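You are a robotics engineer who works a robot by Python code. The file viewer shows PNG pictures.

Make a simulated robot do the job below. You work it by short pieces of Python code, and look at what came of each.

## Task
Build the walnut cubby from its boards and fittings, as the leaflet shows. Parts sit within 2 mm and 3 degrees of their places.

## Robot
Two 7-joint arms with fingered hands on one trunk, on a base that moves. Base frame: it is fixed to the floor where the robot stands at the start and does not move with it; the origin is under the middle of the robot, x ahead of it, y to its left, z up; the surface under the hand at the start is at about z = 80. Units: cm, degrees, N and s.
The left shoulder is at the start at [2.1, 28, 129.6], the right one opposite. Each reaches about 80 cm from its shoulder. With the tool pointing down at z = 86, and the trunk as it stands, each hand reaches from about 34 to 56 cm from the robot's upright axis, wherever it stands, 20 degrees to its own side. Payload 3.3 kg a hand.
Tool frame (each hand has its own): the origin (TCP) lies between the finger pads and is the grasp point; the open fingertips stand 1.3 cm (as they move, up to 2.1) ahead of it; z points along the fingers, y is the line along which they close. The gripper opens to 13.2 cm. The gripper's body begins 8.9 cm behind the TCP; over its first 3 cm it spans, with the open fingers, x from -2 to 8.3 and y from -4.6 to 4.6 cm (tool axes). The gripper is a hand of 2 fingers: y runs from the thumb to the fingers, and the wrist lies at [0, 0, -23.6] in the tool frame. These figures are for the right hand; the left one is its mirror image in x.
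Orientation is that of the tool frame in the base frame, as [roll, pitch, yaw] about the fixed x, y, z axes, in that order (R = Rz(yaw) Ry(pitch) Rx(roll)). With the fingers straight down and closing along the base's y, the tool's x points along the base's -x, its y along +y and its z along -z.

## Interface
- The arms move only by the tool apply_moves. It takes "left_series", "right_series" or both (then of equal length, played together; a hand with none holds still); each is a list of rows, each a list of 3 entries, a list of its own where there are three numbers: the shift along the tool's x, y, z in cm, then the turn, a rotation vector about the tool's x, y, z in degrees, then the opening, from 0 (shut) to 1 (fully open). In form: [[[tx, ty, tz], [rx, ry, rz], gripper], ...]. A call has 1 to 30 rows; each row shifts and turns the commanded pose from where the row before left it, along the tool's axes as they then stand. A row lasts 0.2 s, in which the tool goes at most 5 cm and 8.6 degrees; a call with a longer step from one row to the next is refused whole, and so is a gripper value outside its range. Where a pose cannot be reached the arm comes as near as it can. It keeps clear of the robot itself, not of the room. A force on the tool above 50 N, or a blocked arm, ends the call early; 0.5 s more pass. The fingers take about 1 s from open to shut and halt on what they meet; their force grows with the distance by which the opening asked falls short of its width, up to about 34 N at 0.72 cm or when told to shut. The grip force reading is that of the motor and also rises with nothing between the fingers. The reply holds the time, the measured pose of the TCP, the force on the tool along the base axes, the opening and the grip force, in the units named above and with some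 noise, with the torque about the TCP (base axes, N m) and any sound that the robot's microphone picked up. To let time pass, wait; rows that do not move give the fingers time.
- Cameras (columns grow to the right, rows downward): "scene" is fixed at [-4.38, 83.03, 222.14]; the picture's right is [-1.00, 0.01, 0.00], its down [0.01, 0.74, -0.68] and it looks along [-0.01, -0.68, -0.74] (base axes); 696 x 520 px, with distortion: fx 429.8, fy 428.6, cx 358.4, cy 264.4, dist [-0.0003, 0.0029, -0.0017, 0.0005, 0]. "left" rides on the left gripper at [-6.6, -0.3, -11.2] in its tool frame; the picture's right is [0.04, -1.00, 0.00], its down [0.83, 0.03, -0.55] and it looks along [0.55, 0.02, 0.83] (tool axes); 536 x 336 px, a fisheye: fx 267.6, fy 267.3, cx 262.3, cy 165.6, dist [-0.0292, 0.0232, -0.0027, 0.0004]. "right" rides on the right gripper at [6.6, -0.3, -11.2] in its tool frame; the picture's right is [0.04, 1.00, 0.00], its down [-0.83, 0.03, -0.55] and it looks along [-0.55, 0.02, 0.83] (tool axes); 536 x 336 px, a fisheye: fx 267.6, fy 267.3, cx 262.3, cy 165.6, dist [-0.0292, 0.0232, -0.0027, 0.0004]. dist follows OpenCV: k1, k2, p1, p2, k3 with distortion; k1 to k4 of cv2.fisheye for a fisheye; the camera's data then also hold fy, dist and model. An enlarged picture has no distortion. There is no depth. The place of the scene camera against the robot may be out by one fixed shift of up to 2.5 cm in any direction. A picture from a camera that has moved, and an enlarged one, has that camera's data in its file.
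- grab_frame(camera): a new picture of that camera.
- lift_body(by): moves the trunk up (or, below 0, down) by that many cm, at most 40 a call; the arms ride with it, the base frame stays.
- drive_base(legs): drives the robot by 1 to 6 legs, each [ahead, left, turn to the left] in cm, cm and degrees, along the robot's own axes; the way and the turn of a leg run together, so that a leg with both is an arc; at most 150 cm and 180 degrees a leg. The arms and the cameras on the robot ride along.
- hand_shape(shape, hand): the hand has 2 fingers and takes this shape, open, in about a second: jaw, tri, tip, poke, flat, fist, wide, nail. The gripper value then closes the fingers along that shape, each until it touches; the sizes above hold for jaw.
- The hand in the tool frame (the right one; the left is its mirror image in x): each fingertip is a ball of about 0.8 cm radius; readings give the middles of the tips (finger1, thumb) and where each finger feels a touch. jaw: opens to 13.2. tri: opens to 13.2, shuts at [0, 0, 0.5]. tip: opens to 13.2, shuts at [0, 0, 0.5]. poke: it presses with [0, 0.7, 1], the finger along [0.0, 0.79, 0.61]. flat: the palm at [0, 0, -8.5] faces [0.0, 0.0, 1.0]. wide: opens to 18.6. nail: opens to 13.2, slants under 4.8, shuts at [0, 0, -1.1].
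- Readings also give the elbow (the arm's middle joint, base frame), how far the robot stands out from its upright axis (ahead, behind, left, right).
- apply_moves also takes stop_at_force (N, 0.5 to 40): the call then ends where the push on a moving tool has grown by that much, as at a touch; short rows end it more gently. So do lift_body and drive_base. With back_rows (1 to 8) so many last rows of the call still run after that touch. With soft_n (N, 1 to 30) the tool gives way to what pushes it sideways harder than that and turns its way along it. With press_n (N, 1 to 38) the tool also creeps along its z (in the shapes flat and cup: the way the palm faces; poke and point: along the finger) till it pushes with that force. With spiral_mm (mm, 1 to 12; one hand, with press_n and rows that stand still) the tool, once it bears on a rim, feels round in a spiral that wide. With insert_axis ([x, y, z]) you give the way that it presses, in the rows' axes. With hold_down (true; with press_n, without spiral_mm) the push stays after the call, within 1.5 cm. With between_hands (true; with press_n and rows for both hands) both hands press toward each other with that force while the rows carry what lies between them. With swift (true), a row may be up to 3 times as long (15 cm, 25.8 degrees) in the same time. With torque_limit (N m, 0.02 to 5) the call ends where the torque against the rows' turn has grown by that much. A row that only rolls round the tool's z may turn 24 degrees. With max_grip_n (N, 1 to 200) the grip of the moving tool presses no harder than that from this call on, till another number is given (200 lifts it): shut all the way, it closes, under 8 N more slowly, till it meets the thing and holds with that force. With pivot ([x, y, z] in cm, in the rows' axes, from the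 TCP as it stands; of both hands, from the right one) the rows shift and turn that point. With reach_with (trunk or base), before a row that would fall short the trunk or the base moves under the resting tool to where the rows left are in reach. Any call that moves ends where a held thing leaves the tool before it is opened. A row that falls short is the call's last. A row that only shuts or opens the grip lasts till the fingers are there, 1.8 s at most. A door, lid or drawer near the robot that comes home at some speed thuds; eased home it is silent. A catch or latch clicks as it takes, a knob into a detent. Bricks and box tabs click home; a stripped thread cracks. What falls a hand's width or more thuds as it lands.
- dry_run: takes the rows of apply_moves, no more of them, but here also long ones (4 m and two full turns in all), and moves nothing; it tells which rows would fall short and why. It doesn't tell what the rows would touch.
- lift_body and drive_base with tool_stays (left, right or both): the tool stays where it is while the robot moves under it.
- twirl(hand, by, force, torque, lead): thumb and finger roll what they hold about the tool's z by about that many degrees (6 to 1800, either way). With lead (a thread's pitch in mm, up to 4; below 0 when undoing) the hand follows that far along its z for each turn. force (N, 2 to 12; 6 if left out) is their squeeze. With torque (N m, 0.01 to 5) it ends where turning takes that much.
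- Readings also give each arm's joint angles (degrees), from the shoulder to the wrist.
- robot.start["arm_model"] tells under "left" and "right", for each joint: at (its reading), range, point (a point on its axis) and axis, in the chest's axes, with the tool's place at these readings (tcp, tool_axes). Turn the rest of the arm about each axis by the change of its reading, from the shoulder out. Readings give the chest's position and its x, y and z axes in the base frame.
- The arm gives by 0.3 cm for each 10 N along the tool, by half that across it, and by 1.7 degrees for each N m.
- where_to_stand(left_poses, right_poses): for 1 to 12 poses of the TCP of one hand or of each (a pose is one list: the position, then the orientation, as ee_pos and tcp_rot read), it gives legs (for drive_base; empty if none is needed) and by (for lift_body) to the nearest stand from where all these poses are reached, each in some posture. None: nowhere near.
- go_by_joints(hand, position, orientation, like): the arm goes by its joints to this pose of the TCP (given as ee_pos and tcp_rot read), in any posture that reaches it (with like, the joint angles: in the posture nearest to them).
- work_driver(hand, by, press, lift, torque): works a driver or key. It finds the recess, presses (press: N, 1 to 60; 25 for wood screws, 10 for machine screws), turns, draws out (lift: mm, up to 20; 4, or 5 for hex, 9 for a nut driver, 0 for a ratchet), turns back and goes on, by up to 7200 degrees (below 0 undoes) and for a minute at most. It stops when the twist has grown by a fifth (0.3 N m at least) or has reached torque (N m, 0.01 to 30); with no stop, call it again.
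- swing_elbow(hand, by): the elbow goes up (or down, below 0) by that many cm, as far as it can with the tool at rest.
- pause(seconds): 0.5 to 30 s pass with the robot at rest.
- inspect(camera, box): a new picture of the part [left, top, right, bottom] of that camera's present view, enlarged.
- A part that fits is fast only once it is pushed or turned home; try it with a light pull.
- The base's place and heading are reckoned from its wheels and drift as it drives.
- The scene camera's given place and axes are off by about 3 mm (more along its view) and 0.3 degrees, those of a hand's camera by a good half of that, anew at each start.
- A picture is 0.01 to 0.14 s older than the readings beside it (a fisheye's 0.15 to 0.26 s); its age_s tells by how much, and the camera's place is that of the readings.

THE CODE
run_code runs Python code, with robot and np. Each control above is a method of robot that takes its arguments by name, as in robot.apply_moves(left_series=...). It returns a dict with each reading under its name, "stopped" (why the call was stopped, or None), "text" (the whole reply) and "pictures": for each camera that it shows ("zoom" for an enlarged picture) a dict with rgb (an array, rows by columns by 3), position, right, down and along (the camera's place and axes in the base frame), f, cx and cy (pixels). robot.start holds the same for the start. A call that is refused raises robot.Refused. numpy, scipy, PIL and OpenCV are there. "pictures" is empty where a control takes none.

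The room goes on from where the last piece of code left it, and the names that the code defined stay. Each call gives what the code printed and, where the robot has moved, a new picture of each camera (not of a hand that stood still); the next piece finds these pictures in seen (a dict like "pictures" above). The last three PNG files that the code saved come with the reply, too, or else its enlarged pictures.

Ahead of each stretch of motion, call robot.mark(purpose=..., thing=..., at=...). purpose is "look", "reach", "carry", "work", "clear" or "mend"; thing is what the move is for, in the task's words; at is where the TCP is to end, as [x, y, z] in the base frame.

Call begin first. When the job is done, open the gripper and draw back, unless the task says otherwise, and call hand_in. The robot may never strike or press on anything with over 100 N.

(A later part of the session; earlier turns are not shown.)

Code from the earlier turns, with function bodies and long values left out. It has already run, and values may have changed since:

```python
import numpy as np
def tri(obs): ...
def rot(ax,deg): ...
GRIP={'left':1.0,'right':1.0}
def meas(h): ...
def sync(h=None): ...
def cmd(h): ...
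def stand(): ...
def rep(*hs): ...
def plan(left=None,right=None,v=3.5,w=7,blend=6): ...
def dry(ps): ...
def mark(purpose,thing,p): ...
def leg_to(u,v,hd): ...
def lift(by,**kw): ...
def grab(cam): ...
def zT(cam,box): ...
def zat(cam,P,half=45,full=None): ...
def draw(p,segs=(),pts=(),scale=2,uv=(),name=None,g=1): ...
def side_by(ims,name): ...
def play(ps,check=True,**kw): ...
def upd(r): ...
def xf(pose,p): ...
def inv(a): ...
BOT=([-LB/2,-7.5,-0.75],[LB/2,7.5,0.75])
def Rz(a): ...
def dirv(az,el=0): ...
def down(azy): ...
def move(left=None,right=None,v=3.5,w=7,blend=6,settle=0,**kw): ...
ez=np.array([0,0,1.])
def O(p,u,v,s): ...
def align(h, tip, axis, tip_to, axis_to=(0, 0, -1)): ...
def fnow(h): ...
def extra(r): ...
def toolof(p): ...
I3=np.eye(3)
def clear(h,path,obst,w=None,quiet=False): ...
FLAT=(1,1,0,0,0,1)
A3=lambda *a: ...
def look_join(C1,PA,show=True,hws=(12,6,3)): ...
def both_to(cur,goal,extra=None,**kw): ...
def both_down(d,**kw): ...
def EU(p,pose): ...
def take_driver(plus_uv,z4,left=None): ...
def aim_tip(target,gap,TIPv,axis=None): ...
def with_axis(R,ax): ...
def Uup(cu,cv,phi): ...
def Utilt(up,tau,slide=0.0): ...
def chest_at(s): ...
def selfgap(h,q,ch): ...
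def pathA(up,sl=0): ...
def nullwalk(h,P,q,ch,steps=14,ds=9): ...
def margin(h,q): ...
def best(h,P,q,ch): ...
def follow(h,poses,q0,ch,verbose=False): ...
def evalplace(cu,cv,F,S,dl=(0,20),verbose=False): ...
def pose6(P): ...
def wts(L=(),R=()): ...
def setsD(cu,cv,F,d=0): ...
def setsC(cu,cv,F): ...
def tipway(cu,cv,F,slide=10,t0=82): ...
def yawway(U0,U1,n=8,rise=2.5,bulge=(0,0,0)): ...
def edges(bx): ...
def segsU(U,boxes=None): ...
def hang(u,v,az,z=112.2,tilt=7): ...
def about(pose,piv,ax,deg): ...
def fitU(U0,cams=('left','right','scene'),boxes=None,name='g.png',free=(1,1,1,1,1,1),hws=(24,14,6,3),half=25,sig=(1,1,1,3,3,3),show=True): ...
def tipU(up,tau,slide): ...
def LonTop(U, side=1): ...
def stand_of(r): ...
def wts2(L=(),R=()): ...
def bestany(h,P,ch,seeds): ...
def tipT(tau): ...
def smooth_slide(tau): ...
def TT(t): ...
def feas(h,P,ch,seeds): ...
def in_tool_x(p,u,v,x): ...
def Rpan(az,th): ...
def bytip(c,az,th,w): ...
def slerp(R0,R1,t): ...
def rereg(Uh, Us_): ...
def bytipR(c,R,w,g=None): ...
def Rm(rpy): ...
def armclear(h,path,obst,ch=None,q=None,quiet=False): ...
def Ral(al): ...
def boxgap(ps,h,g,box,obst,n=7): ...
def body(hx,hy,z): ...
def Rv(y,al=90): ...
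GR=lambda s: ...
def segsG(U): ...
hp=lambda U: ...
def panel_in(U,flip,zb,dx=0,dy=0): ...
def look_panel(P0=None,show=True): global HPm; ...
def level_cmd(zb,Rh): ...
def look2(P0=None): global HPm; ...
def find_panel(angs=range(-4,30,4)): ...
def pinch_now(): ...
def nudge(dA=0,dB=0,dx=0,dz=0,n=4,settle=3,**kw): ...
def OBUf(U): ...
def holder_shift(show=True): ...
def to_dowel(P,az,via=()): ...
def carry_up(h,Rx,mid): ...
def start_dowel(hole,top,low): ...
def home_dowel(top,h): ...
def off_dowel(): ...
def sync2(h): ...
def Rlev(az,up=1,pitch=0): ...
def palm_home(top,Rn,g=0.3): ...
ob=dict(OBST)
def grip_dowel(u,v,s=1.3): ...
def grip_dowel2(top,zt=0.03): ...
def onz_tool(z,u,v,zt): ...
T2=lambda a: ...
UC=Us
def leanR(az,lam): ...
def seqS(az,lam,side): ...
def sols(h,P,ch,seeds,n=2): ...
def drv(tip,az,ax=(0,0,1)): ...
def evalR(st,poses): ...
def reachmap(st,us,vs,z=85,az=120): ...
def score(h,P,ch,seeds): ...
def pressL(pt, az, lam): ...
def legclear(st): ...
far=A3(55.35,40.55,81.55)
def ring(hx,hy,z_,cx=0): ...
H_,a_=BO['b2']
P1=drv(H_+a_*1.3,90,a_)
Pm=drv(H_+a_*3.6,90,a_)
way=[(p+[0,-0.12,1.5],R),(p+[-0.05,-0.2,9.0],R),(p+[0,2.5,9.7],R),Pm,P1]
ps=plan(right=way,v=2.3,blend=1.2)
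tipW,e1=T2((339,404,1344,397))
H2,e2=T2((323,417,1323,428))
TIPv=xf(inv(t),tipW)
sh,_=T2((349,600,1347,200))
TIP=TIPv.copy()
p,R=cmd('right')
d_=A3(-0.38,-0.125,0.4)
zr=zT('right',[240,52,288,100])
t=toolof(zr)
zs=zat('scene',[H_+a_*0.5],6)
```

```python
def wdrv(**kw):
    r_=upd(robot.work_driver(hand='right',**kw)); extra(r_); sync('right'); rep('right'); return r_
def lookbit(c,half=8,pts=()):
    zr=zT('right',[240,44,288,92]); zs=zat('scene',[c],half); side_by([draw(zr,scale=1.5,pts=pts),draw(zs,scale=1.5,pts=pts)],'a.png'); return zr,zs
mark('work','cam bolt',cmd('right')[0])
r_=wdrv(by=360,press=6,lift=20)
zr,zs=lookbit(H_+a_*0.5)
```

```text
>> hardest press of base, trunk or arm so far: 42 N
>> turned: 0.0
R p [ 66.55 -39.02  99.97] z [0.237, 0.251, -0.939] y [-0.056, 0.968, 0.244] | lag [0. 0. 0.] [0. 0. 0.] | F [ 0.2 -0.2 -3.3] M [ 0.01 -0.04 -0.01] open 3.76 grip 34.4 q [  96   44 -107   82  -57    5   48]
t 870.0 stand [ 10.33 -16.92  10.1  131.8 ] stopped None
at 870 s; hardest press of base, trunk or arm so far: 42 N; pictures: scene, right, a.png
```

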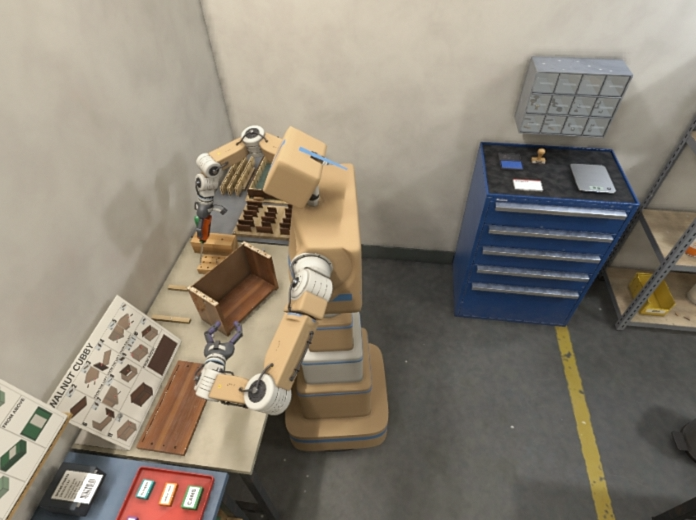

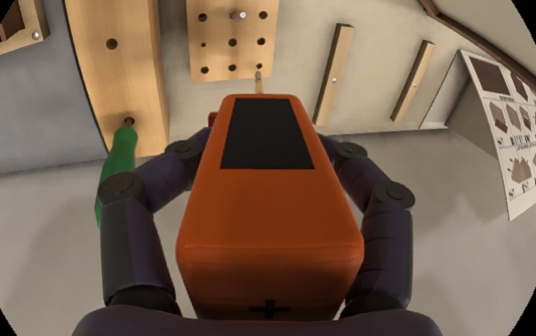

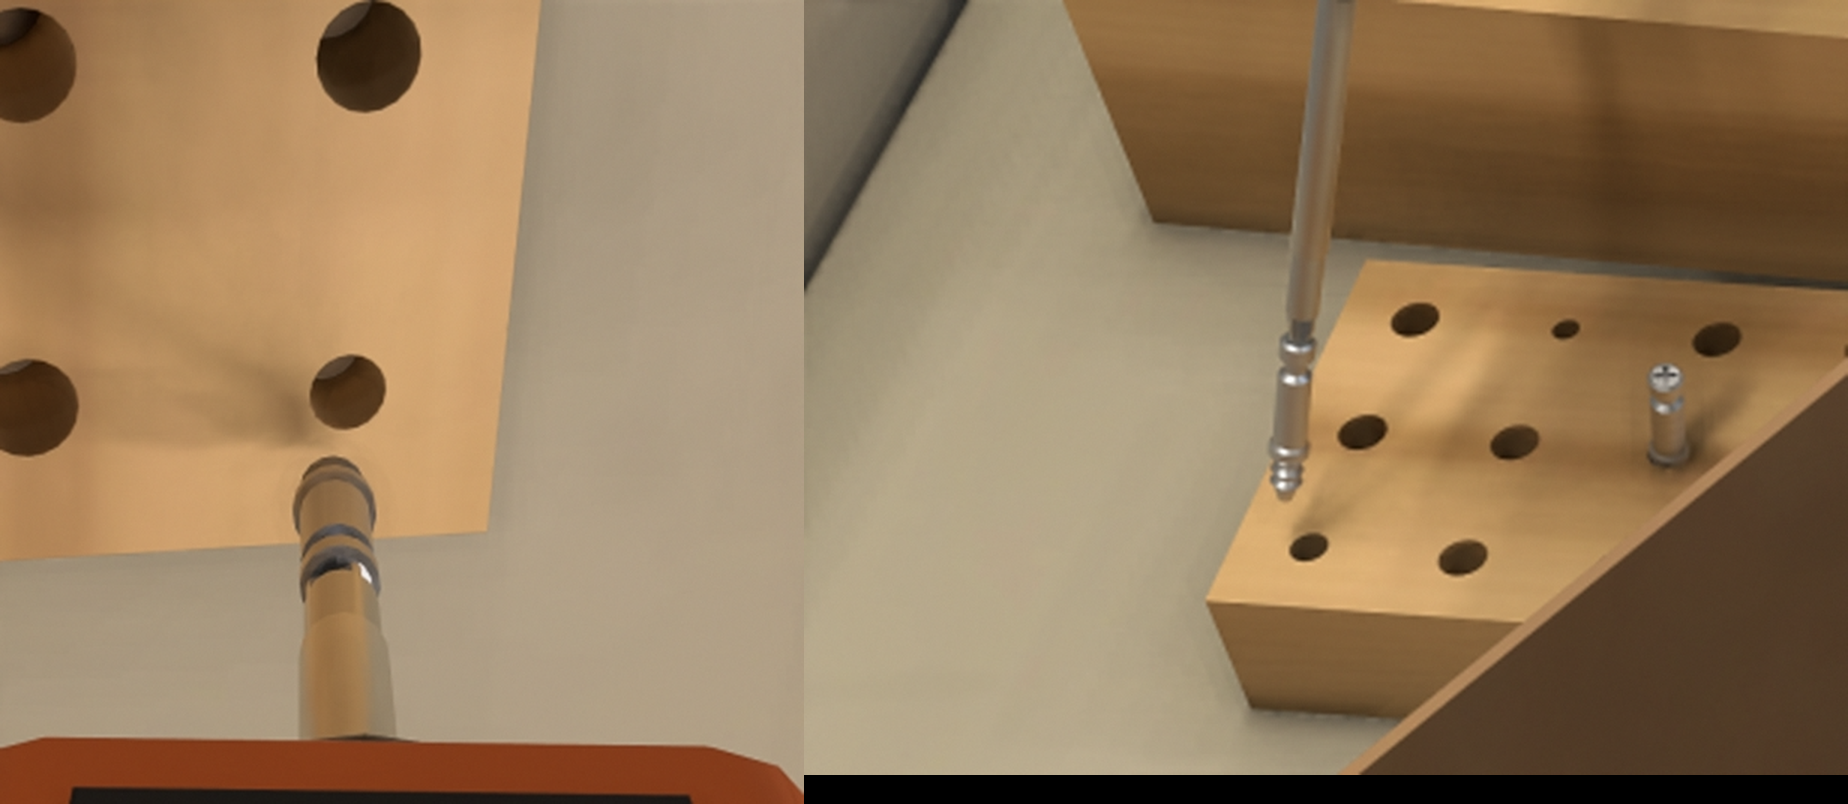

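```python
t=toolof(zr); PTw,e1=T2((331,478,1285,497)); HDw,e2=T2((340,578,1297,343)); PTv=xf(inv(t),PTw); HDv=xf(inv(t),HDw); print(PTv,e1,HDv,e2,np.linalg.norm(PTv-HDv))
def base_path(goal,n=9):
    s=stand(); a,l,tn=leg_to(*goal); out=[]
    for k in np.linspace(0,1,n):
        tt=np.radians(tn*k); M=np.eye(2) if abs(tt)<1e-4 else np.array([[np.sin(tt),np.cos(tt)-1],[1-np.cos(tt),np.sin(tt)]])/tt
        d=Rz(s[2])[:2,:2]@M@[a*k,l*k]; out.append((s[0]+d[0],s[1]+d[1],s[2]+tn*k))
    return out
def ride(P,goal,n=9):
    s=stand(); rel=Rz(-s[2])@(np.array(P)-A3(s[0],s[1],0)); return np.array([A3(b[0],b[1],0)+Rz(b[2])@rel for b in base_path(goal,n)])
S8=(9,13,49)
print(np.round(base_path(S8),1).tolist(),[legclear(b) for b in base_path(S8)])
s=stand(); relF=Rz(-49)@(far-A3(9,13,0)); RP=A3(s[0],s[1],0)+Rz(s[2])@relF; RP[2]=104.0; print(RP)
print(ride(RP,S8).round(1).tolist())
print('L tcp',ride(meas('left')[0],S8,5).round(0).tolist())
```

```text
[-0.35 -0.38 16.71] [0.066, 0.066] [-0.26 -0.27 13.04] [0.105, 0.105] 3.6779401027252105
[[10.3, -16.9, 10.1], [11.3, -13.2, 15.0], [11.9, -9.5, 19.8], [12.2, -5.7, 24.7], [12.2, -1.8, 29.6], [11.9, 2.0, 34.4], [11.2, 5.7, 39.3], [10.3, 9.4, 44.1], [9.0, 13.0, 49.0]] [np.float64(4.8), np.float64(9.0), np.float64(12.9), np.float64(13.1), np.float64(10.0), np.float64(7.8), np.float64(7.1), np.float64(6.4), np.float64(5.2)]
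[ 63.7  -24.58 104.  ]
[[63.7, -24.6, 104.0], [65.1, -16.3, 104.0], [65.8, -8.0, 104.0], [65.8, 0.4, 104.0], [65.1, 8.7, 104.0], [63.7, 16.9, 104.0], [61.6, 25.0, 104.0], [58.8, 32.9, 104.0], [55.3, 40.6, 104.0]]
L tcp [[40.0, 7.0, 103.0], [37.0, 19.0, 103.0], [32.0, 30.0, 103.0], [26.0, 41.0, 103.0], [17.0, 50.0, 103.0]]
at 870 s; hardest press of base, trunk or arm so far: 42 N; pictures: none, as the robot has not moved
```

```python
def legs_for(pts):
    s=np.array(stand()[:3]); legs=[]
    for (u,v,hd) in pts:
        d=Rz(-s[2])@A3(u-s[0],v-s[1],0); t_=np.radians(hd-s[2])
        M=np.eye(2) if abs(t_)<1e-4 else np.array([[np.sin(t_),np.cos(t_)-1],[1-np.cos(t_),np.sin(t_)]])/t_
        a=np.linalg.solve(M,d[:2]); legs.append([float(a[0]),float(a[1]),float(hd-s[2])]); s=np.array([u,v,hd],float)
    return legs
def drive2(pts,**kw):
    r=upd(robot.drive_base(legs=legs_for(pts),**kw)); extra(r); sync(); return r
p,R=cmd('right'); Rv=down(90); goal=RP-Rv@PTv; mark('carry','cam bolt',far+ez*17.5)
ps=plan(right=[(p-R[:,2]*2.5+ez*1.5,R),(A3(65.5,-34,111),slerp(R,Rv,0.6)),(goal,Rv)],v=3.0,w=4,blend=3)
ob2={k:v for k,v in ob.items() if k!='driver'}
clear('right',[(x[0],x[1],0.3) for x in ps['right']],ob2); armclear('right',ps['right'][::2],ob2); b=boxgap(ps,'right',(A3(0,0,0),I3),([-2.1,-2.1,-8.5],[2.1,2.1,16.8]),{k:ob2[k] for k in('manual','panel','B')})
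assert min(v[0] for v in b.values())>2
play(ps); rep('right')
r=drive2([(8.9,-2,29.5),S8]); rep('right'); rep('left')
```

```text
right {}
right arm {}
held {}
Traceback (most recent call last):
  File "code323", line 16, in <module>
    play(ps); rep('right')
    ~~~~^^^^
  File "code31", line 8, in play
    if 'every row is in reach' not in t: raise RuntimeError('dry(%d): '%N+t)
                                         ^^^^^^^^^^^^^^^^^^^^^^^^^^^^^^^^^^^
RuntimeError: dry(11): right hand would fall short: row 10, 11 (row 10: joint 3 at its end (1 is at the shoulder); short by 1.1 cm and 1.0 degrees; the last pose is in reach with the trunk moved by 5.0 cm; with reach_with the robot looks for a place from which the rows are in reach)
right fingertips at the last pose, as now bent (base frame): [[60.7, -30.3, 120.4], [60.1, -35.4, 120.4]]
at 870 s; hardest press of base, trunk or arm so far: 42 N; pictures: scene
```

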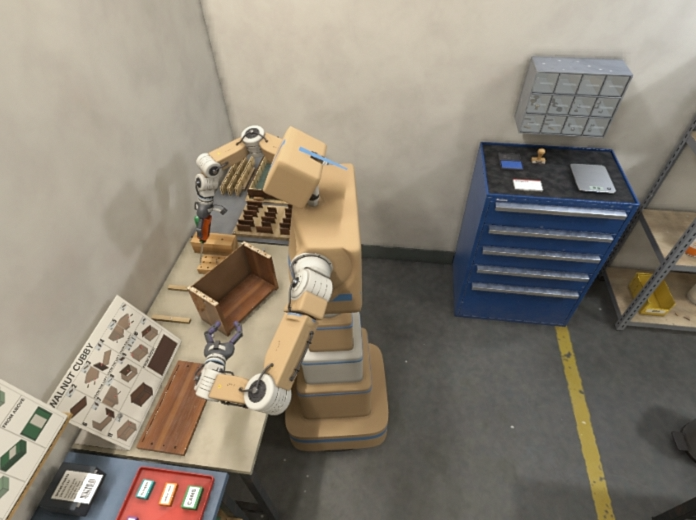

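```python
RP2=A3(59,-28,104.3); goal=RP2-Rv@PTv
ps=plan(right=[(p-R[:,2]*2.5+ez*1.5,R),(A3(63.5,-35.5,111),slerp(R,Rv,0.6)),(goal,Rv)],v=3.0,w=4,blend=3)
clear('right',[(x[0],x[1],0.3) for x in ps['right']],ob2); armclear('right',ps['right'][::2],ob2); b=boxgap(ps,'right',(A3(0,0,0),I3),([-2.1,-2.1,-8.5],[2.1,2.1,16.8]),{k:ob2[k] for k in('manual','panel','B')})
assert min(v[0] for v in b.values())>2
play(ps); rep('right')
r=drive2([(8.9,-2,29.5),S8]); rep('right'); rep('left')
```

```text
right {}
right arm {}
held {'panel': (5.1, 9)}
>> hardest press of base, trunk or arm so far: 42 N
R p [ 58.88 -27.54 121.08] z [-0.002, -0.003, -1.0] y [-0.002, 1.0, -0.003] | lag [0.23 0.08 0.07] [-0.2  0.1  0.1] | F [ 0.4  0.5 -3. ] M [0.02 0.01 0.01] open 3.71 grip 34.3 q [ 133    5 -132   69  -73   53   66]
t 873.4 stand [ 10.33 -16.92  10.1  131.81] stopped None
>> hardest press of base, trunk or arm so far: 42 N
R p [ 52.89  36.99 121.13] z [0.002, -0.0, -1.0] y [-0.637, 0.77, -0.002] | lag [0. 0. 0.] [0. 0. 0.] | F [ 0.4 -0.  -3.6] M [ 0.03 -0.02 -0.03] open 3.71 grip 33.9 q [ 134    5 -132   69  -73   52   66]
t 876.5 stand [  9.04  13.93  49.8  131.82] stopped None
L p [ 16.55  51.47 103.44] z [0.736, -0.656, -0.17] y [-0.667, -0.745, -0.014] | lag [0. 0. 0.] [0. 0. 0.] | F [0.1 0.5 0.5] M [-0.    0.02  0.02] open 4.25 grip 0.0 q [ 41  62 -67  94 -33  51 -57]
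t 876.5 stand [  9.04  13.93  49.8  131.82] stopped None
at 877 s; hardest press of base, trunk or arm so far: 42 N; pictures: scene, right, left
```

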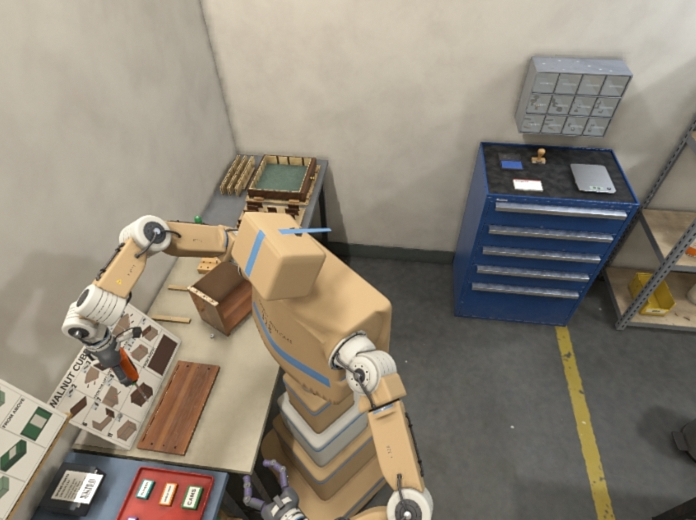

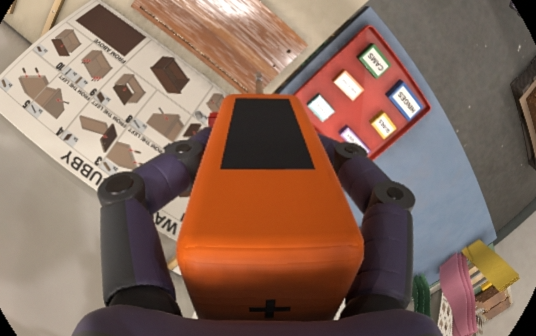

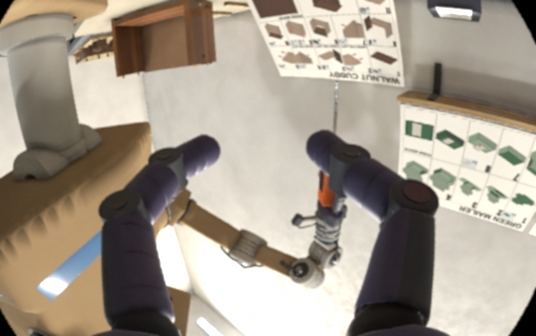

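```python
TOPB=([-16,-8,-0.75],[16,8,0.75]); print(BOT)
def Tflat(c,azY,z=80.8): Y=dirv(azY); return (A3(c[0],c[1],z),np.c_[np.cross(Y,ez),Y,ez])
TP=Tflat((55.39,26.35),-1.3)
TPs,pics=fitU(TP,['scene'],boxes=(TOPB,),free=FLAT,show=True,name='a.png'); print(TPs[0],np.degrees(np.arctan2(TPs[1][1,1],TPs[1][0,1])))
TPh,pics=fitU(TPs,['right'],boxes=(TOPB,),free=FLAT,show=True,name='b.png',hws=(40,24,14,6,3)); print(TPh[0],np.degrees(np.arctan2(TPh[1][1,1],TPh[1][0,1])))
Uh,pics=fitU(UC,['left'],free=FLAT,show=True,name='c.png',hws=(40,24,14,6,3)); print(Uh[0]-UC[0])
```

```text
([-13.4, -7.5, -0.75], [13.4, 7.5, 0.75])
fit: d [ 0.08  0.03  0.    0.    0.   -0.08] inliers 147/147
[55.47 26.38 80.8 ] -1.3799155757970238
fit: d [-0.41  1.14  0.    0.    0.    0.71] inliers 64/68
[55.05 27.52 80.8 ] -0.674855610036685
fit: d [-0.12  0.79  0.    0.    0.    0.55] inliers 215/219
[-0.12  0.79  0.  ]
at 877 s; hardest press of base, trunk or arm so far: 42 N; pictures: a.png, b.png, c.png
```

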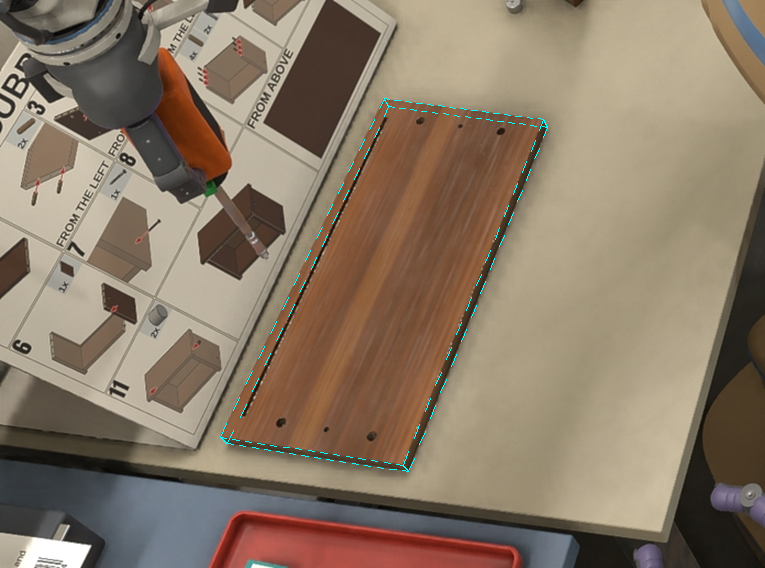

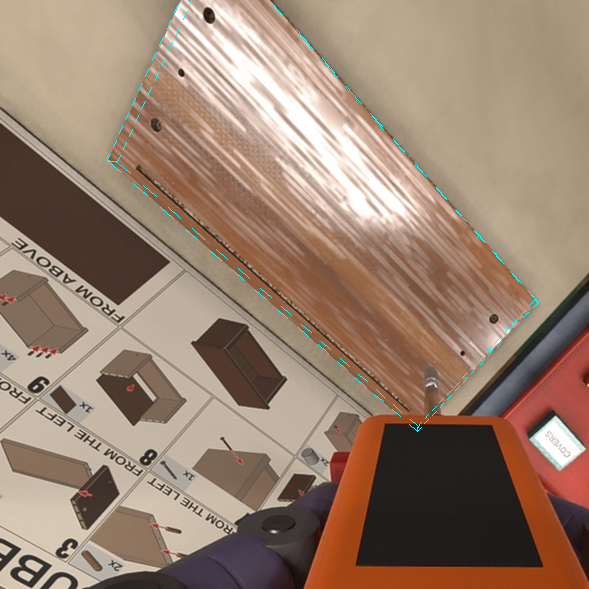

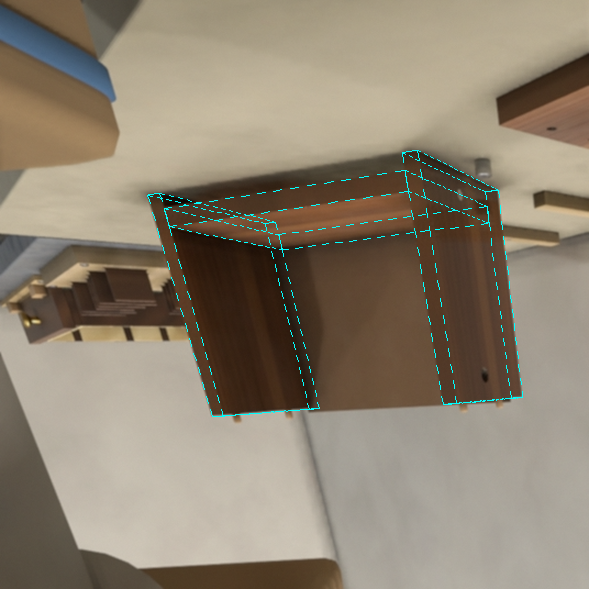

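```python
rereg(TPh,TPs); TP=TPs; print(stand())
mark('carry','cam bolt',far+ez*18.5); lift(-9.5); rep('right'); rep('left')
far=xf(TP,[-14.15,-0.5,0.75]); near=xf(TP,[14.15,-0.5,0.75]); print(far,near)
ob['top']=(TP,TOPB); ob['leaflet']=((A3(66,22,80.05),rot([0,1,0],33)),([0,-21,0],[0.5,21,32]))
PL=pressL((51,28),-25,52); Rf=down(130)
psb=plan(left=[(A3(33,42,92),slerp(cmd('left')[1],PL[1],0.6),0.45),(PL[0]+ez*3.5-PL[1][:,2]*1.5,PL[1],0.45),(PL[0]+ez*0.7,PL[1],0.45)],right=[(far+ez*5-Rf@PTv,Rf),(far+ez*1.5-Rf@PTv,Rf)],v=3.2,blend=3)
for h in psb: psb[h]+=[psb[h][-1]]*2
ob2={k:v for k,v in ob.items() if k!='driver'}
clear('left',psb['left'],ob2); armclear('left',psb['left'][::2],ob2); clear('right',[(x[0],x[1],0.3) for x in psb['right']],ob2); armclear('right',psb['right'][::2],ob2); dry(psb)
```

```text
rereg: yaw 0.71 shift at object [-0.41  1.14  0.  ]
(np.float64(9.287038710237155), np.float64(13.357720148746647), np.float64(49.09927326664098), 131.82)
>> hardest press of base, trunk or arm so far: 42 N
R p [ 53.6   35.8  111.74] z [0.004, -0.002, -1.0] y [-0.628, 0.778, -0.003] | lag [0. 0. 0.] [0. 0. 0.] | F [-1.2 -0.7 -3.1] M [-0.    0.01 -0.02] open 3.71 grip 33.4 q [ 131    6 -124   65  -84   47   60]
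t 878.3 stand [  9.29  13.35  49.1  122.27] stopped None
L p [17.22 50.95 93.92] z [0.729, -0.664, -0.168] y [-0.675, -0.738, -0.015] | lag [0. 0. 0.] [0. 0. 0.] | F [-0.3 -0.1 -1.1] M [-0.01  0.01  0.01] open 4.25 grip 0.1 q [ 38  61 -60  94 -39  50 -60]
t 878.3 stand [  9.29  13.35  49.1  122.27] stopped None
[55.31 40.54 81.55] [54.62 12.25 81.55]
left {'table': (2.1, 15, [-0.0, 3.8, 0.5]), 'top': (0.7, 17, [-0.0, 3.8, 0.5])}
left arm {}
right {}
right arm {}
dry(18): every row is in reach
left fingertips at the last pose, as now bent (base frame): [[53.0, 19.0, 83.0], [56.1, 24.1, 83.1]]
right fingertips at the last pose, as now bent (base frame): [[58.3, 36.0, 99.3], [61.1, 31.7, 99.3]]
at 878 s; hardest press of base, trunk or arm so far: 42 N; pictures: scene, right, left
```

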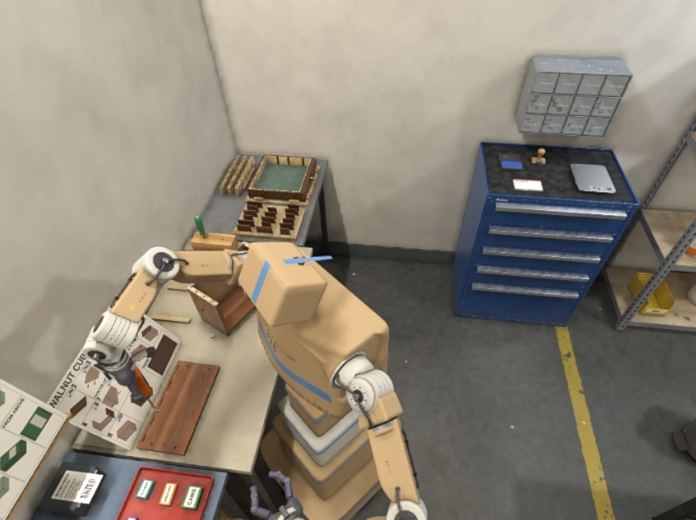

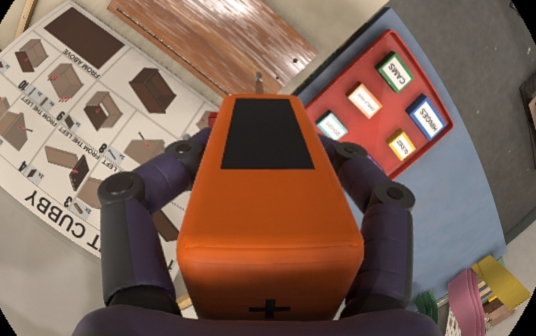

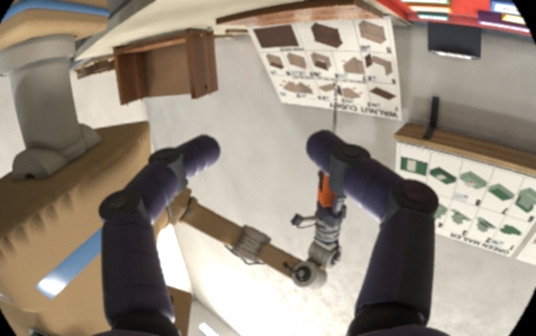

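```python
play(psb)
def hold_board(h,F=14):
    p,R=cmd(h); mark('work','top',p-ez*0.9)
    r=move(**{h:[(p-ez*1.6,R)]},v=0.35,stop_at_force=5)
    f=fnow(h)[2]; p=cmd(h)[0]-ez*(max(F-f,0)*0.028); play({h:[(p,R,GRIP[h])]*3},check=False); rep(h)
hold_board('left'); rep('right')
zr=zT('right',[240,40,288,88]); t=toolof(zr); zs=zat('scene',[far+ez*2],8); zl=zat('left',[far+ez*2],18)
side_by([draw(zr,scale=1.2,pts=[far,xf(t,PTv)]),draw(zs,scale=1.1,pts=[far,xf(t,PTv)]),draw(zl,scale=1.0,pts=[far,xf(t,PTv)])],'a.png')
```

```text
>> hardest press of base, trunk or arm so far: 42 N
>> hardest press of base, trunk or arm so far: 42 N
>> stopped in row 5 (left hand): the force on the tool changed by as much as was asked; the commanded pose now lies on the row's line, as far along as the tool got
>> hardest press of base, trunk or arm so far: 42 N
L p [50.78 27.91 82.87] z [0.715, -0.334, -0.614] y [-0.425, -0.905, -0.001] | lag [ 0.01 -0.02  0.37] [ 0.  -0.1 -0.1] | F [-2.1 -0.6  8.6] M [-0.09 -0.02  0.02] open 5.8 grip 0.2 q [ 48 -11 -77  61 -28 -20 -44]
t 885.2 stand [  9.29  13.35  49.1  122.27] stopped None
R p [54.65 40.62 99.76] z [-0.004, 0.002, -1.0] y [-0.644, 0.765, 0.003] | lag [-0.15  0.01 -0.  ] [0.1 0.2 0.1] | F [-0.3  0.4 -2.9] M [ 0.   -0.01  0.02] open 3.73 grip 33.7 q [ 115    0 -132   57  -67   43   66]
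t 885.2 stand [  9.29  13.35  49.1  122.27] stopped None
at 885 s; hardest press of base, trunk or arm so far: 42 N; pictures: scene, right, left, a.png
```

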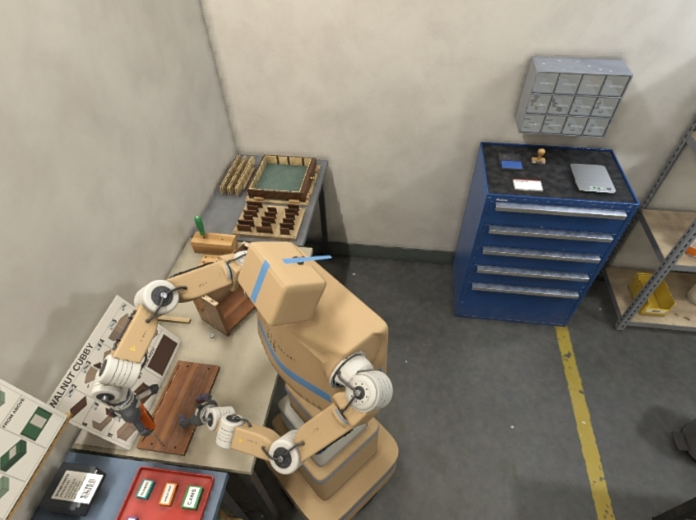

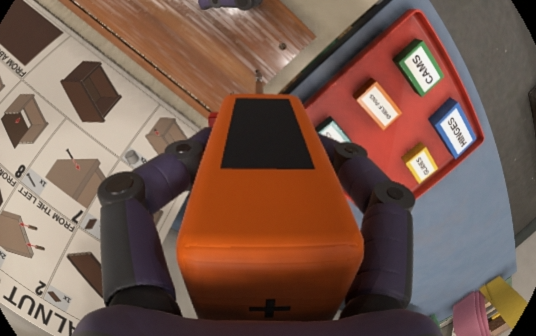

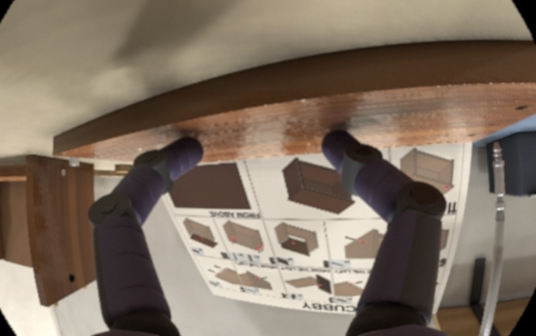

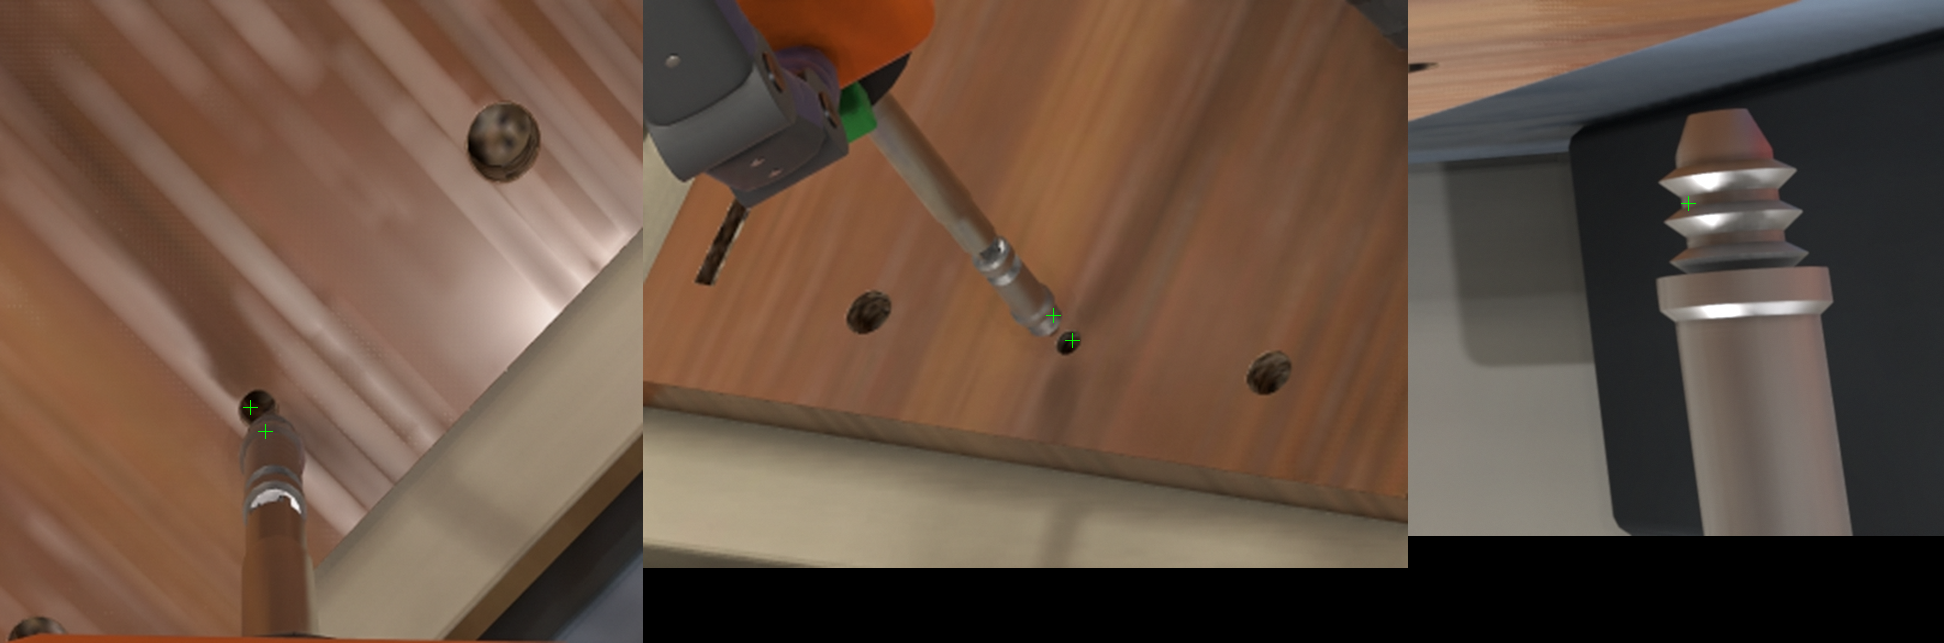

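```python
zr=zT('right',[244,54,276,86]); t=toolof(zr); zl=zat('left',[far-ez*0.3,far+ez*5.5],10)
side_by([draw(zr,scale=1.5,pts=[far]),draw(zl,scale=1.5,pts=[far])],'a.png')
```

```text
at 885 s; hardest press of base, trunk or arm so far: 42 N; pictures: a.png
```

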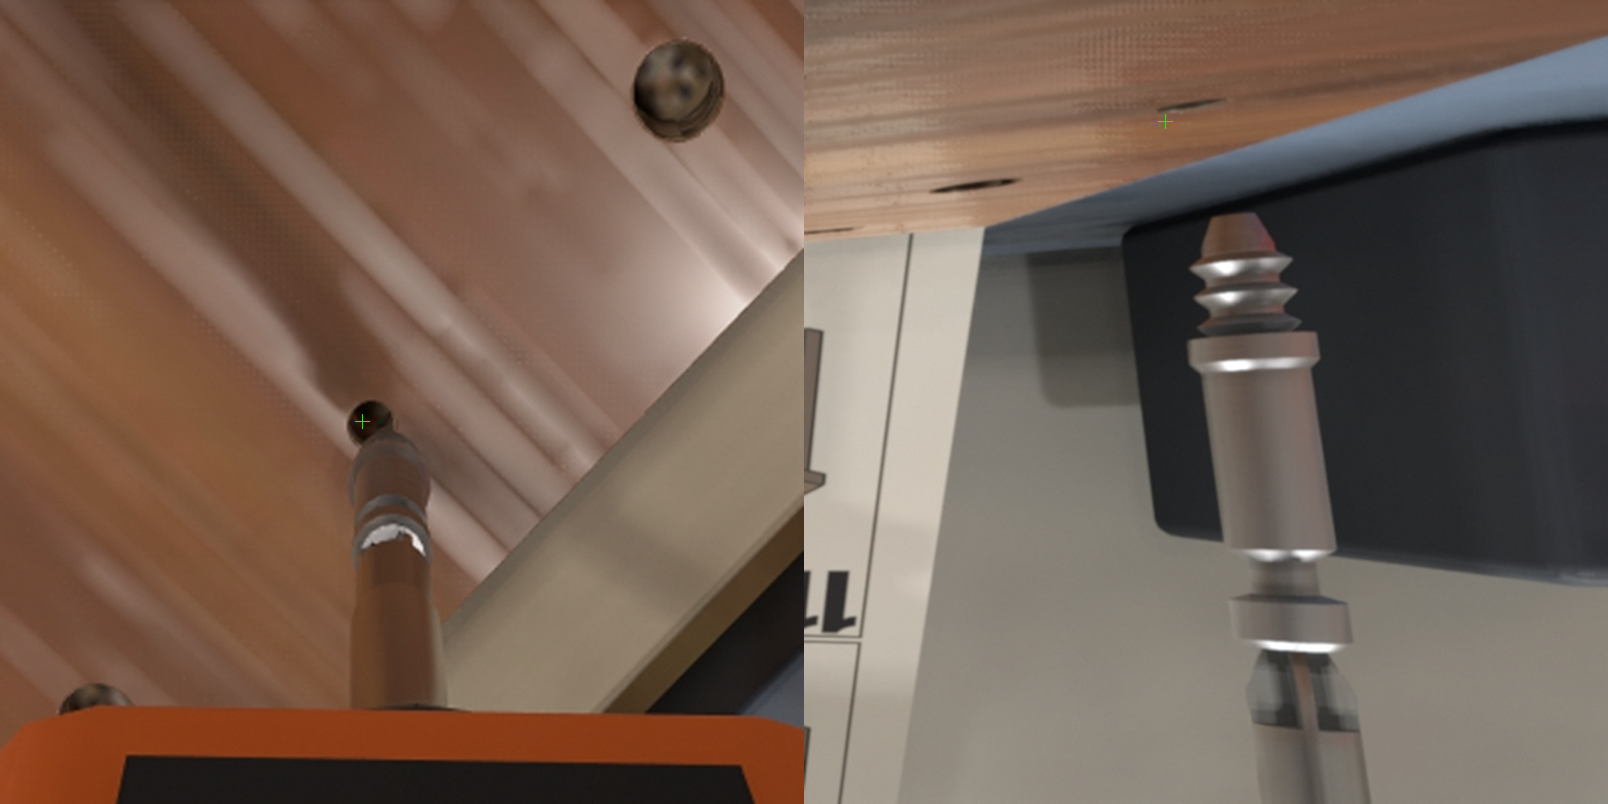

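```python
def T3(a,za,zb,s=1.5,off=804): return tri([O(za,a[0],a[1],s),O(zb,a[2]-off,a[3],s)])
def aim_point(hole,point,head,za,zb,gap=0.45,left=None):
    hh,e0=T3(hole,za,zb); pt,e1=T3(point,za,zb); hd,e2=T3(head,za,zb); t=toolof(za)
    axb=(pt-hd)/np.linalg.norm(pt-hd); axd=pt-xf(t,[0,0,0.4]); axd/=np.linalg.norm(axd)
    print('hole',hh,e0,'point-hole',pt-hh,e1,'bolt axis',axb,'len %.2f'%np.linalg.norm(pt-hd),'driver axis',axd,'PT',xf(inv(t),pt))
    return hh,pt,axb,axd
hh,pt,axb,axd=aim_point((370,423,1193,106),(389,447,1235,214),(392,556,1293,652),zr,zl)
g_=align('right',pt,axd,hh+ez*0.45); print(g_[0]-cmd('right')[0])
pl,Rl=cmd('left'); mark('carry','cam bolt',g_[0])
move(right=[(g_[0],g_[1])],left=[(pl-ez*0.25,Rl)],v=0.4,w=1,settle=3); rep('left'); rep('right')
zr=zT('right',[244,54,276,86]); t=toolof(zr); zl=zat('left',[far-ez*0.3,far+ez*5.5],10)
side_by([draw(zr,scale=1.5),draw(zl,scale=1.5)],'a.png')
```

```text
hole [55.27 40.66 81.44] [0.045, 0.045] point-hole [-0.15  0.12  1.04] [0.041, 0.041] bolt axis [ 0.02  0.   -1.  ] len 3.86 driver axis [ 0.03  0.01 -1.  ] PT [-0.47 -0.26 17.33]
[ 0.63 -0.02 -0.59]
>> hardest press of base, trunk or arm so far: 42 N
L p [50.81 27.92 82.84] z [0.717, -0.336, -0.612] y [-0.424, -0.906, -0.0] | lag [ 0.04 -0.02  0.59] [-0.1 -0.3 -0.1] | F [-2.6  1.  13.3] M [-0.14 -0.01 -0.06] open 5.89 grip 0.1 q [ 48 -11 -77  61 -28 -20 -44]
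t 887.7 stand [  9.29  13.35  49.1  122.27] stopped None
R p [55.43 40.55 99.14] z [-0.025, -0.005, -1.0] y [-0.645, 0.764, 0.012] | lag [ 0.   -0.03 -0.04] [ 0.  -0.2  0.2] | F [ 0.7 -0.3 -3.1] M [-0.   -0.05  0.06] open 3.73 grip 33.5 q [ 114   -1 -134   54  -66   46   64]
t 887.7 stand [  9.29  13.35  49.1  122.27] stopped None
at 888 s; hardest press of base, trunk or arm so far: 42 N; pictures: scene, right, a.png
```

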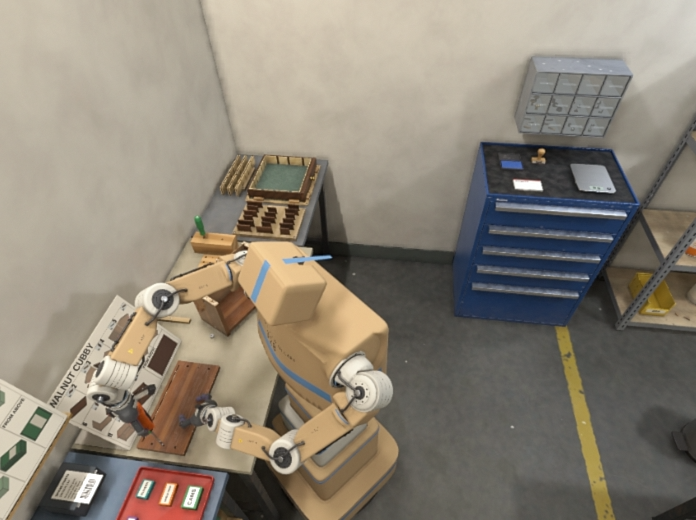

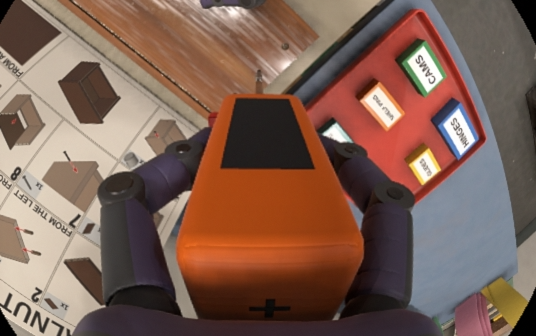

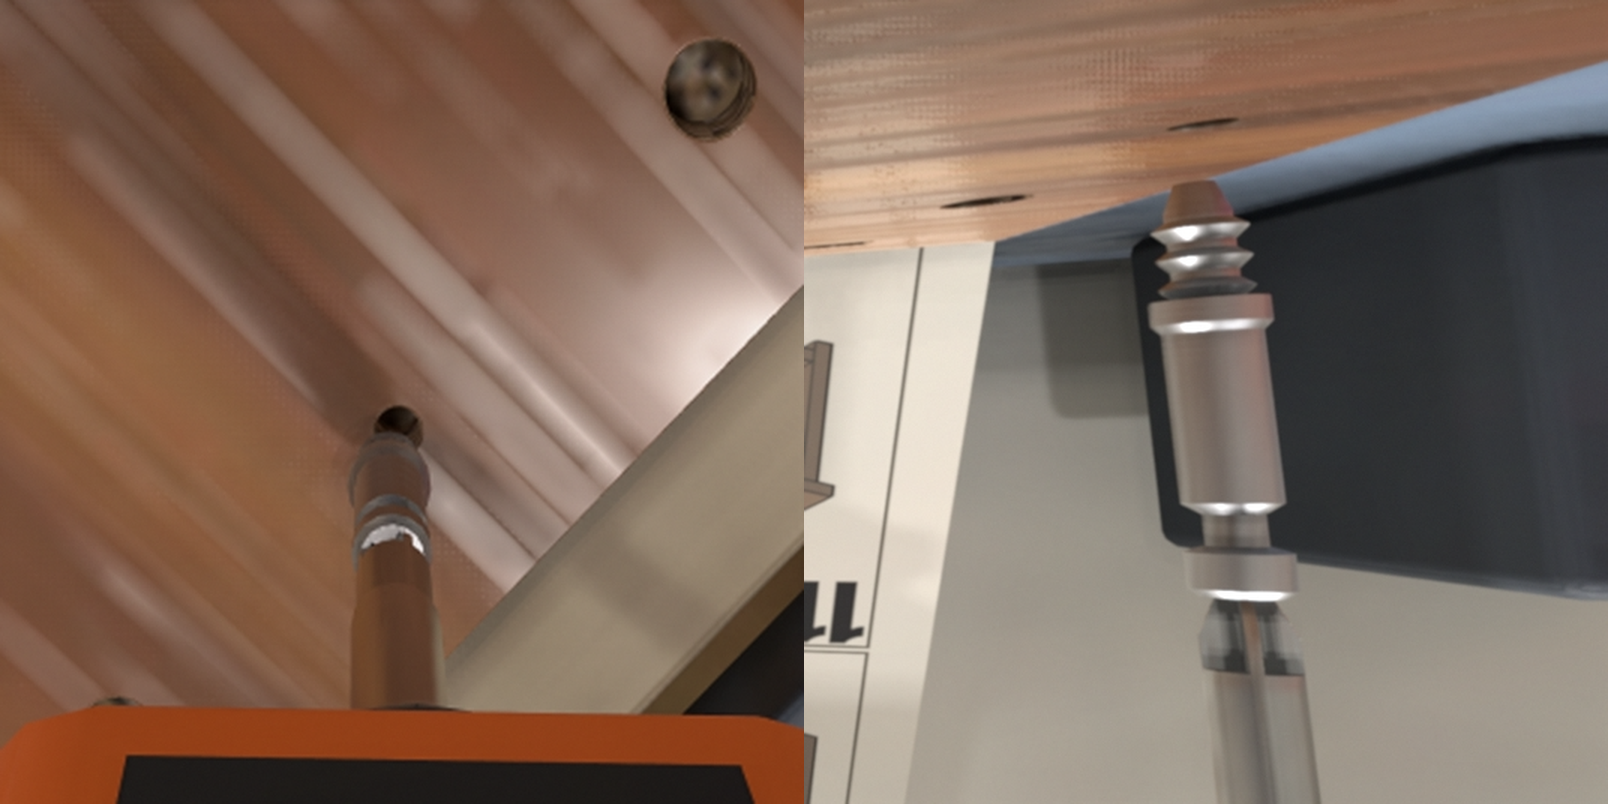

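```python
mark('work','cam bolt',cmd('right')[0]-ez*1.5)
r_=wdrv(by=7200,press=25,lift=12); rep('left')
zr=zT('right',[244,54,276,86]); zl=zat('left',[far-ez*0.3,far+ez*5.5],10)
side_by([draw(zr,scale=1.5),draw(zl,scale=1.5)],'a.png')
```

```text
>> hardest press of base, trunk or arm so far: 42 N
>> turned: 0.0
>> stopped: it turns freely and follows no thread
R p [55.66 40.75 89.74] z [-0.041, -0.005, -0.999] y [-0.635, 0.772, 0.023] | lag [0. 0. 0.] [0. 0. 0.] | F [ 0.9 -0.1 -2.9] M [ 0.05 -0.17 -0.04] open 3.85 grip 34.1 q [ 101   -1 -132   48  -62   37   64]
t 936.3 stand [  9.29  13.35  49.1  122.27] stopped it turns freely and follows no thread
L p [50.77 27.97 82.78] z [0.718, -0.338, -0.609] y [-0.425, -0.905, 0.002] | lag [0.01 0.04 0.53] [-0.3 -0.4 -0.2] | F [-1.7  0.9 13.4] M [-0.23 -0.02 -0.01] open 5.91 grip 0.1 q [ 48 -11 -77  61 -28 -20 -44]
t 936.3 stand [  9.29  13.35  49.1  122.27] stopped it turns freely and follows no thread
at 936 s; hardest press of base, trunk or arm so far: 42 N; pictures: scene, right, a.png
```

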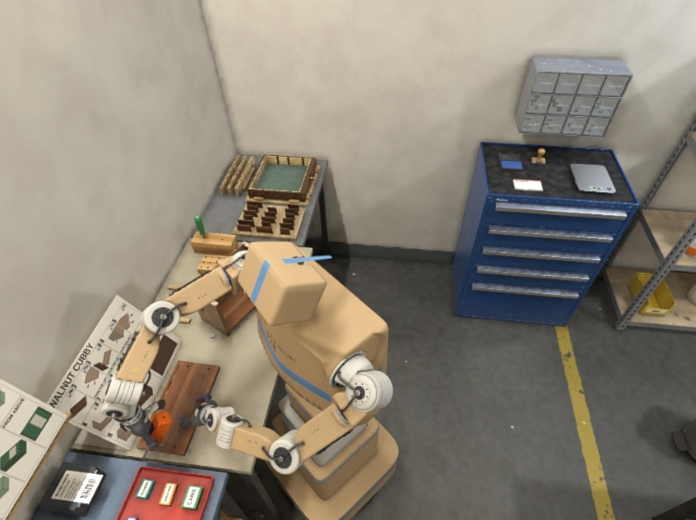

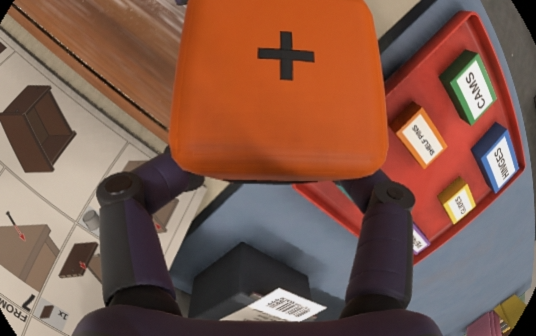

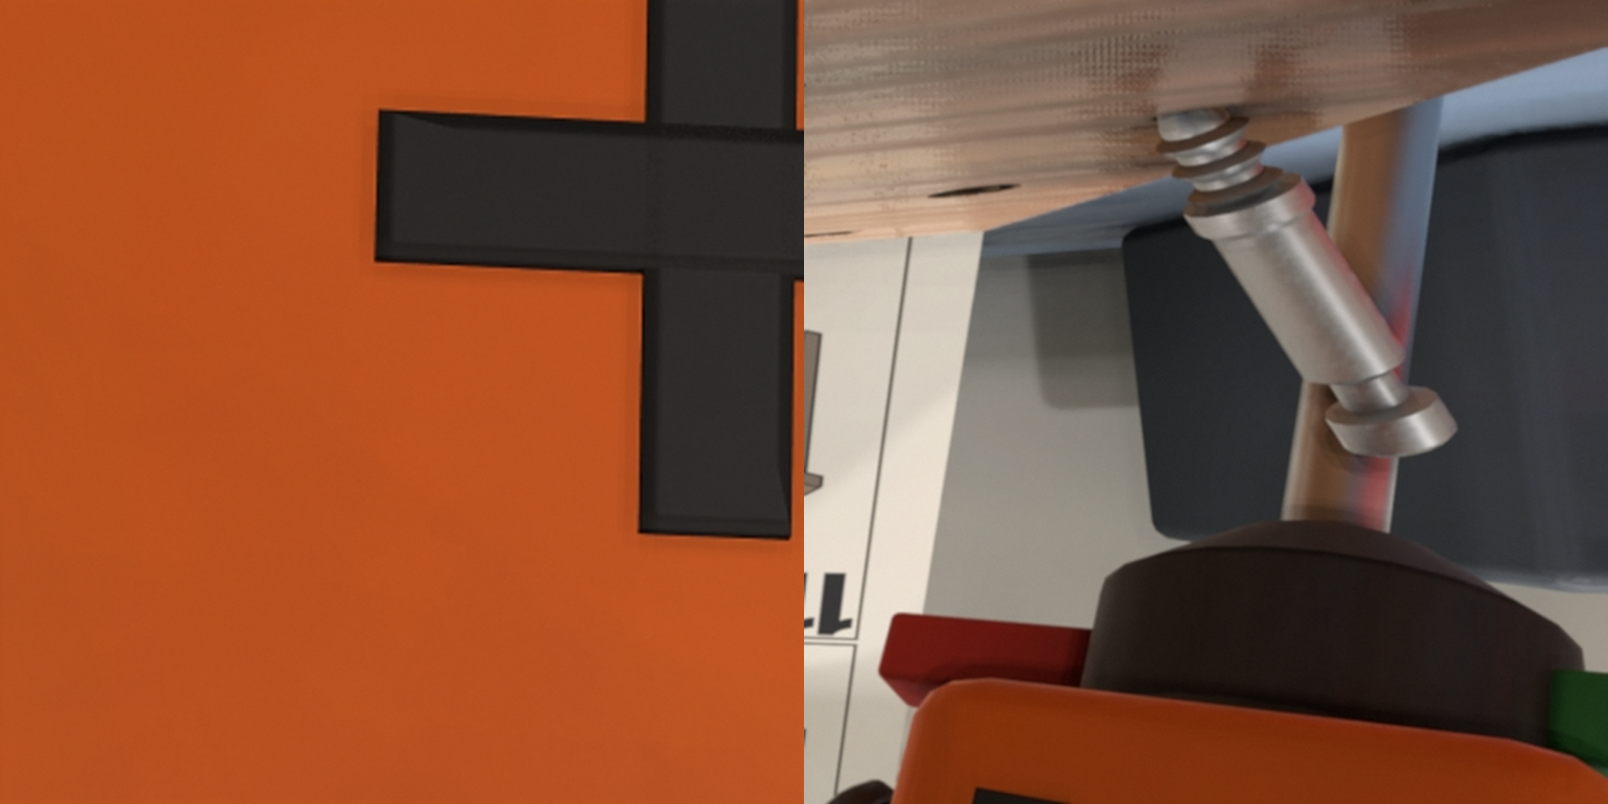

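```python
print(r_['text'])
zs=zat('scene',[far+ez*5],30); fl=grab('left'); 
side_by([draw(zs,scale=1.4),draw(fl,scale=1.9)],'a.png')
zl2=zT('left',[440,70,536,230]); draw(zl2,scale=1.6,name='b.png')
```

```text
clock: 936.3
left_ee_pos: [54.28, 21.61, 82.78]
left_tcp_rot: [179.8, -52.5, -31.8]
left_wrist_force: [-1.6, 1.1, 13.4]
left_ft_torque: [-0.23, 0.01, -0.01]
left_opening: 5.91
left_grip_force: 0.1
left_shape: jaw
left_fingertips: [[-0.02, 3.74, 0.51], [-0.01, -3.77, 0.52]]
left_touch: [[-0.47, 3.89, 1.4], [-0.51, -4.2, 1.38]]
left_joint angles: [48.4, -10.7, -77.2, 60.7, -27.5, -19.9, -43.7]
left_elbow: [15.24, 42.96, 103.63]
right_ee_pos: [60.65, 33.72, 89.74]
right_tcp_rot: [178.7, -2.0, -147.3]
right_wrist_force: [0.9, -0.2, -2.9]
right_ft_torque: [0.03, -0.17, -0.04]
right_opening: 3.85
right_grip_force: 34.1
right_shape: jaw
right_fingertips: [[-0.05, 2.63, 0.41], [-0.01, -2.5, 0.34]]
right_touch: [[0.06, 2.07, 0.47], [0.02, -2.08, 0.33]]
right_joint angles: [101.0, -0.6, -132.4, 48.4, -61.7, 37.0, 63.7]
right_elbow: [51.75, 14.62, 125.48]
trunk travel left (down, up): [-50.5, 25.6]
robot x, y, heading: [11.36, 12.0, 42.3]
stands out: [56.5, 30.0, 34.1, 34.4]
chest position: [11.83, 13.0, 122.27]
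chest axes: [[0.7401, 0.6721, -0.0224], [-0.6723, 0.7403, 0.0002], [0.0167, 0.0149, 0.9997]]
hardest press of base, trunk or arm so far: 42 N
stops so far: 2, the hardest at 51 N
turned: 0.0
stopped: it turns freely and follows no thread
at 936 s; hardest press of base, trunk or arm so far: 42 N; pictures: a.png, b.png
```

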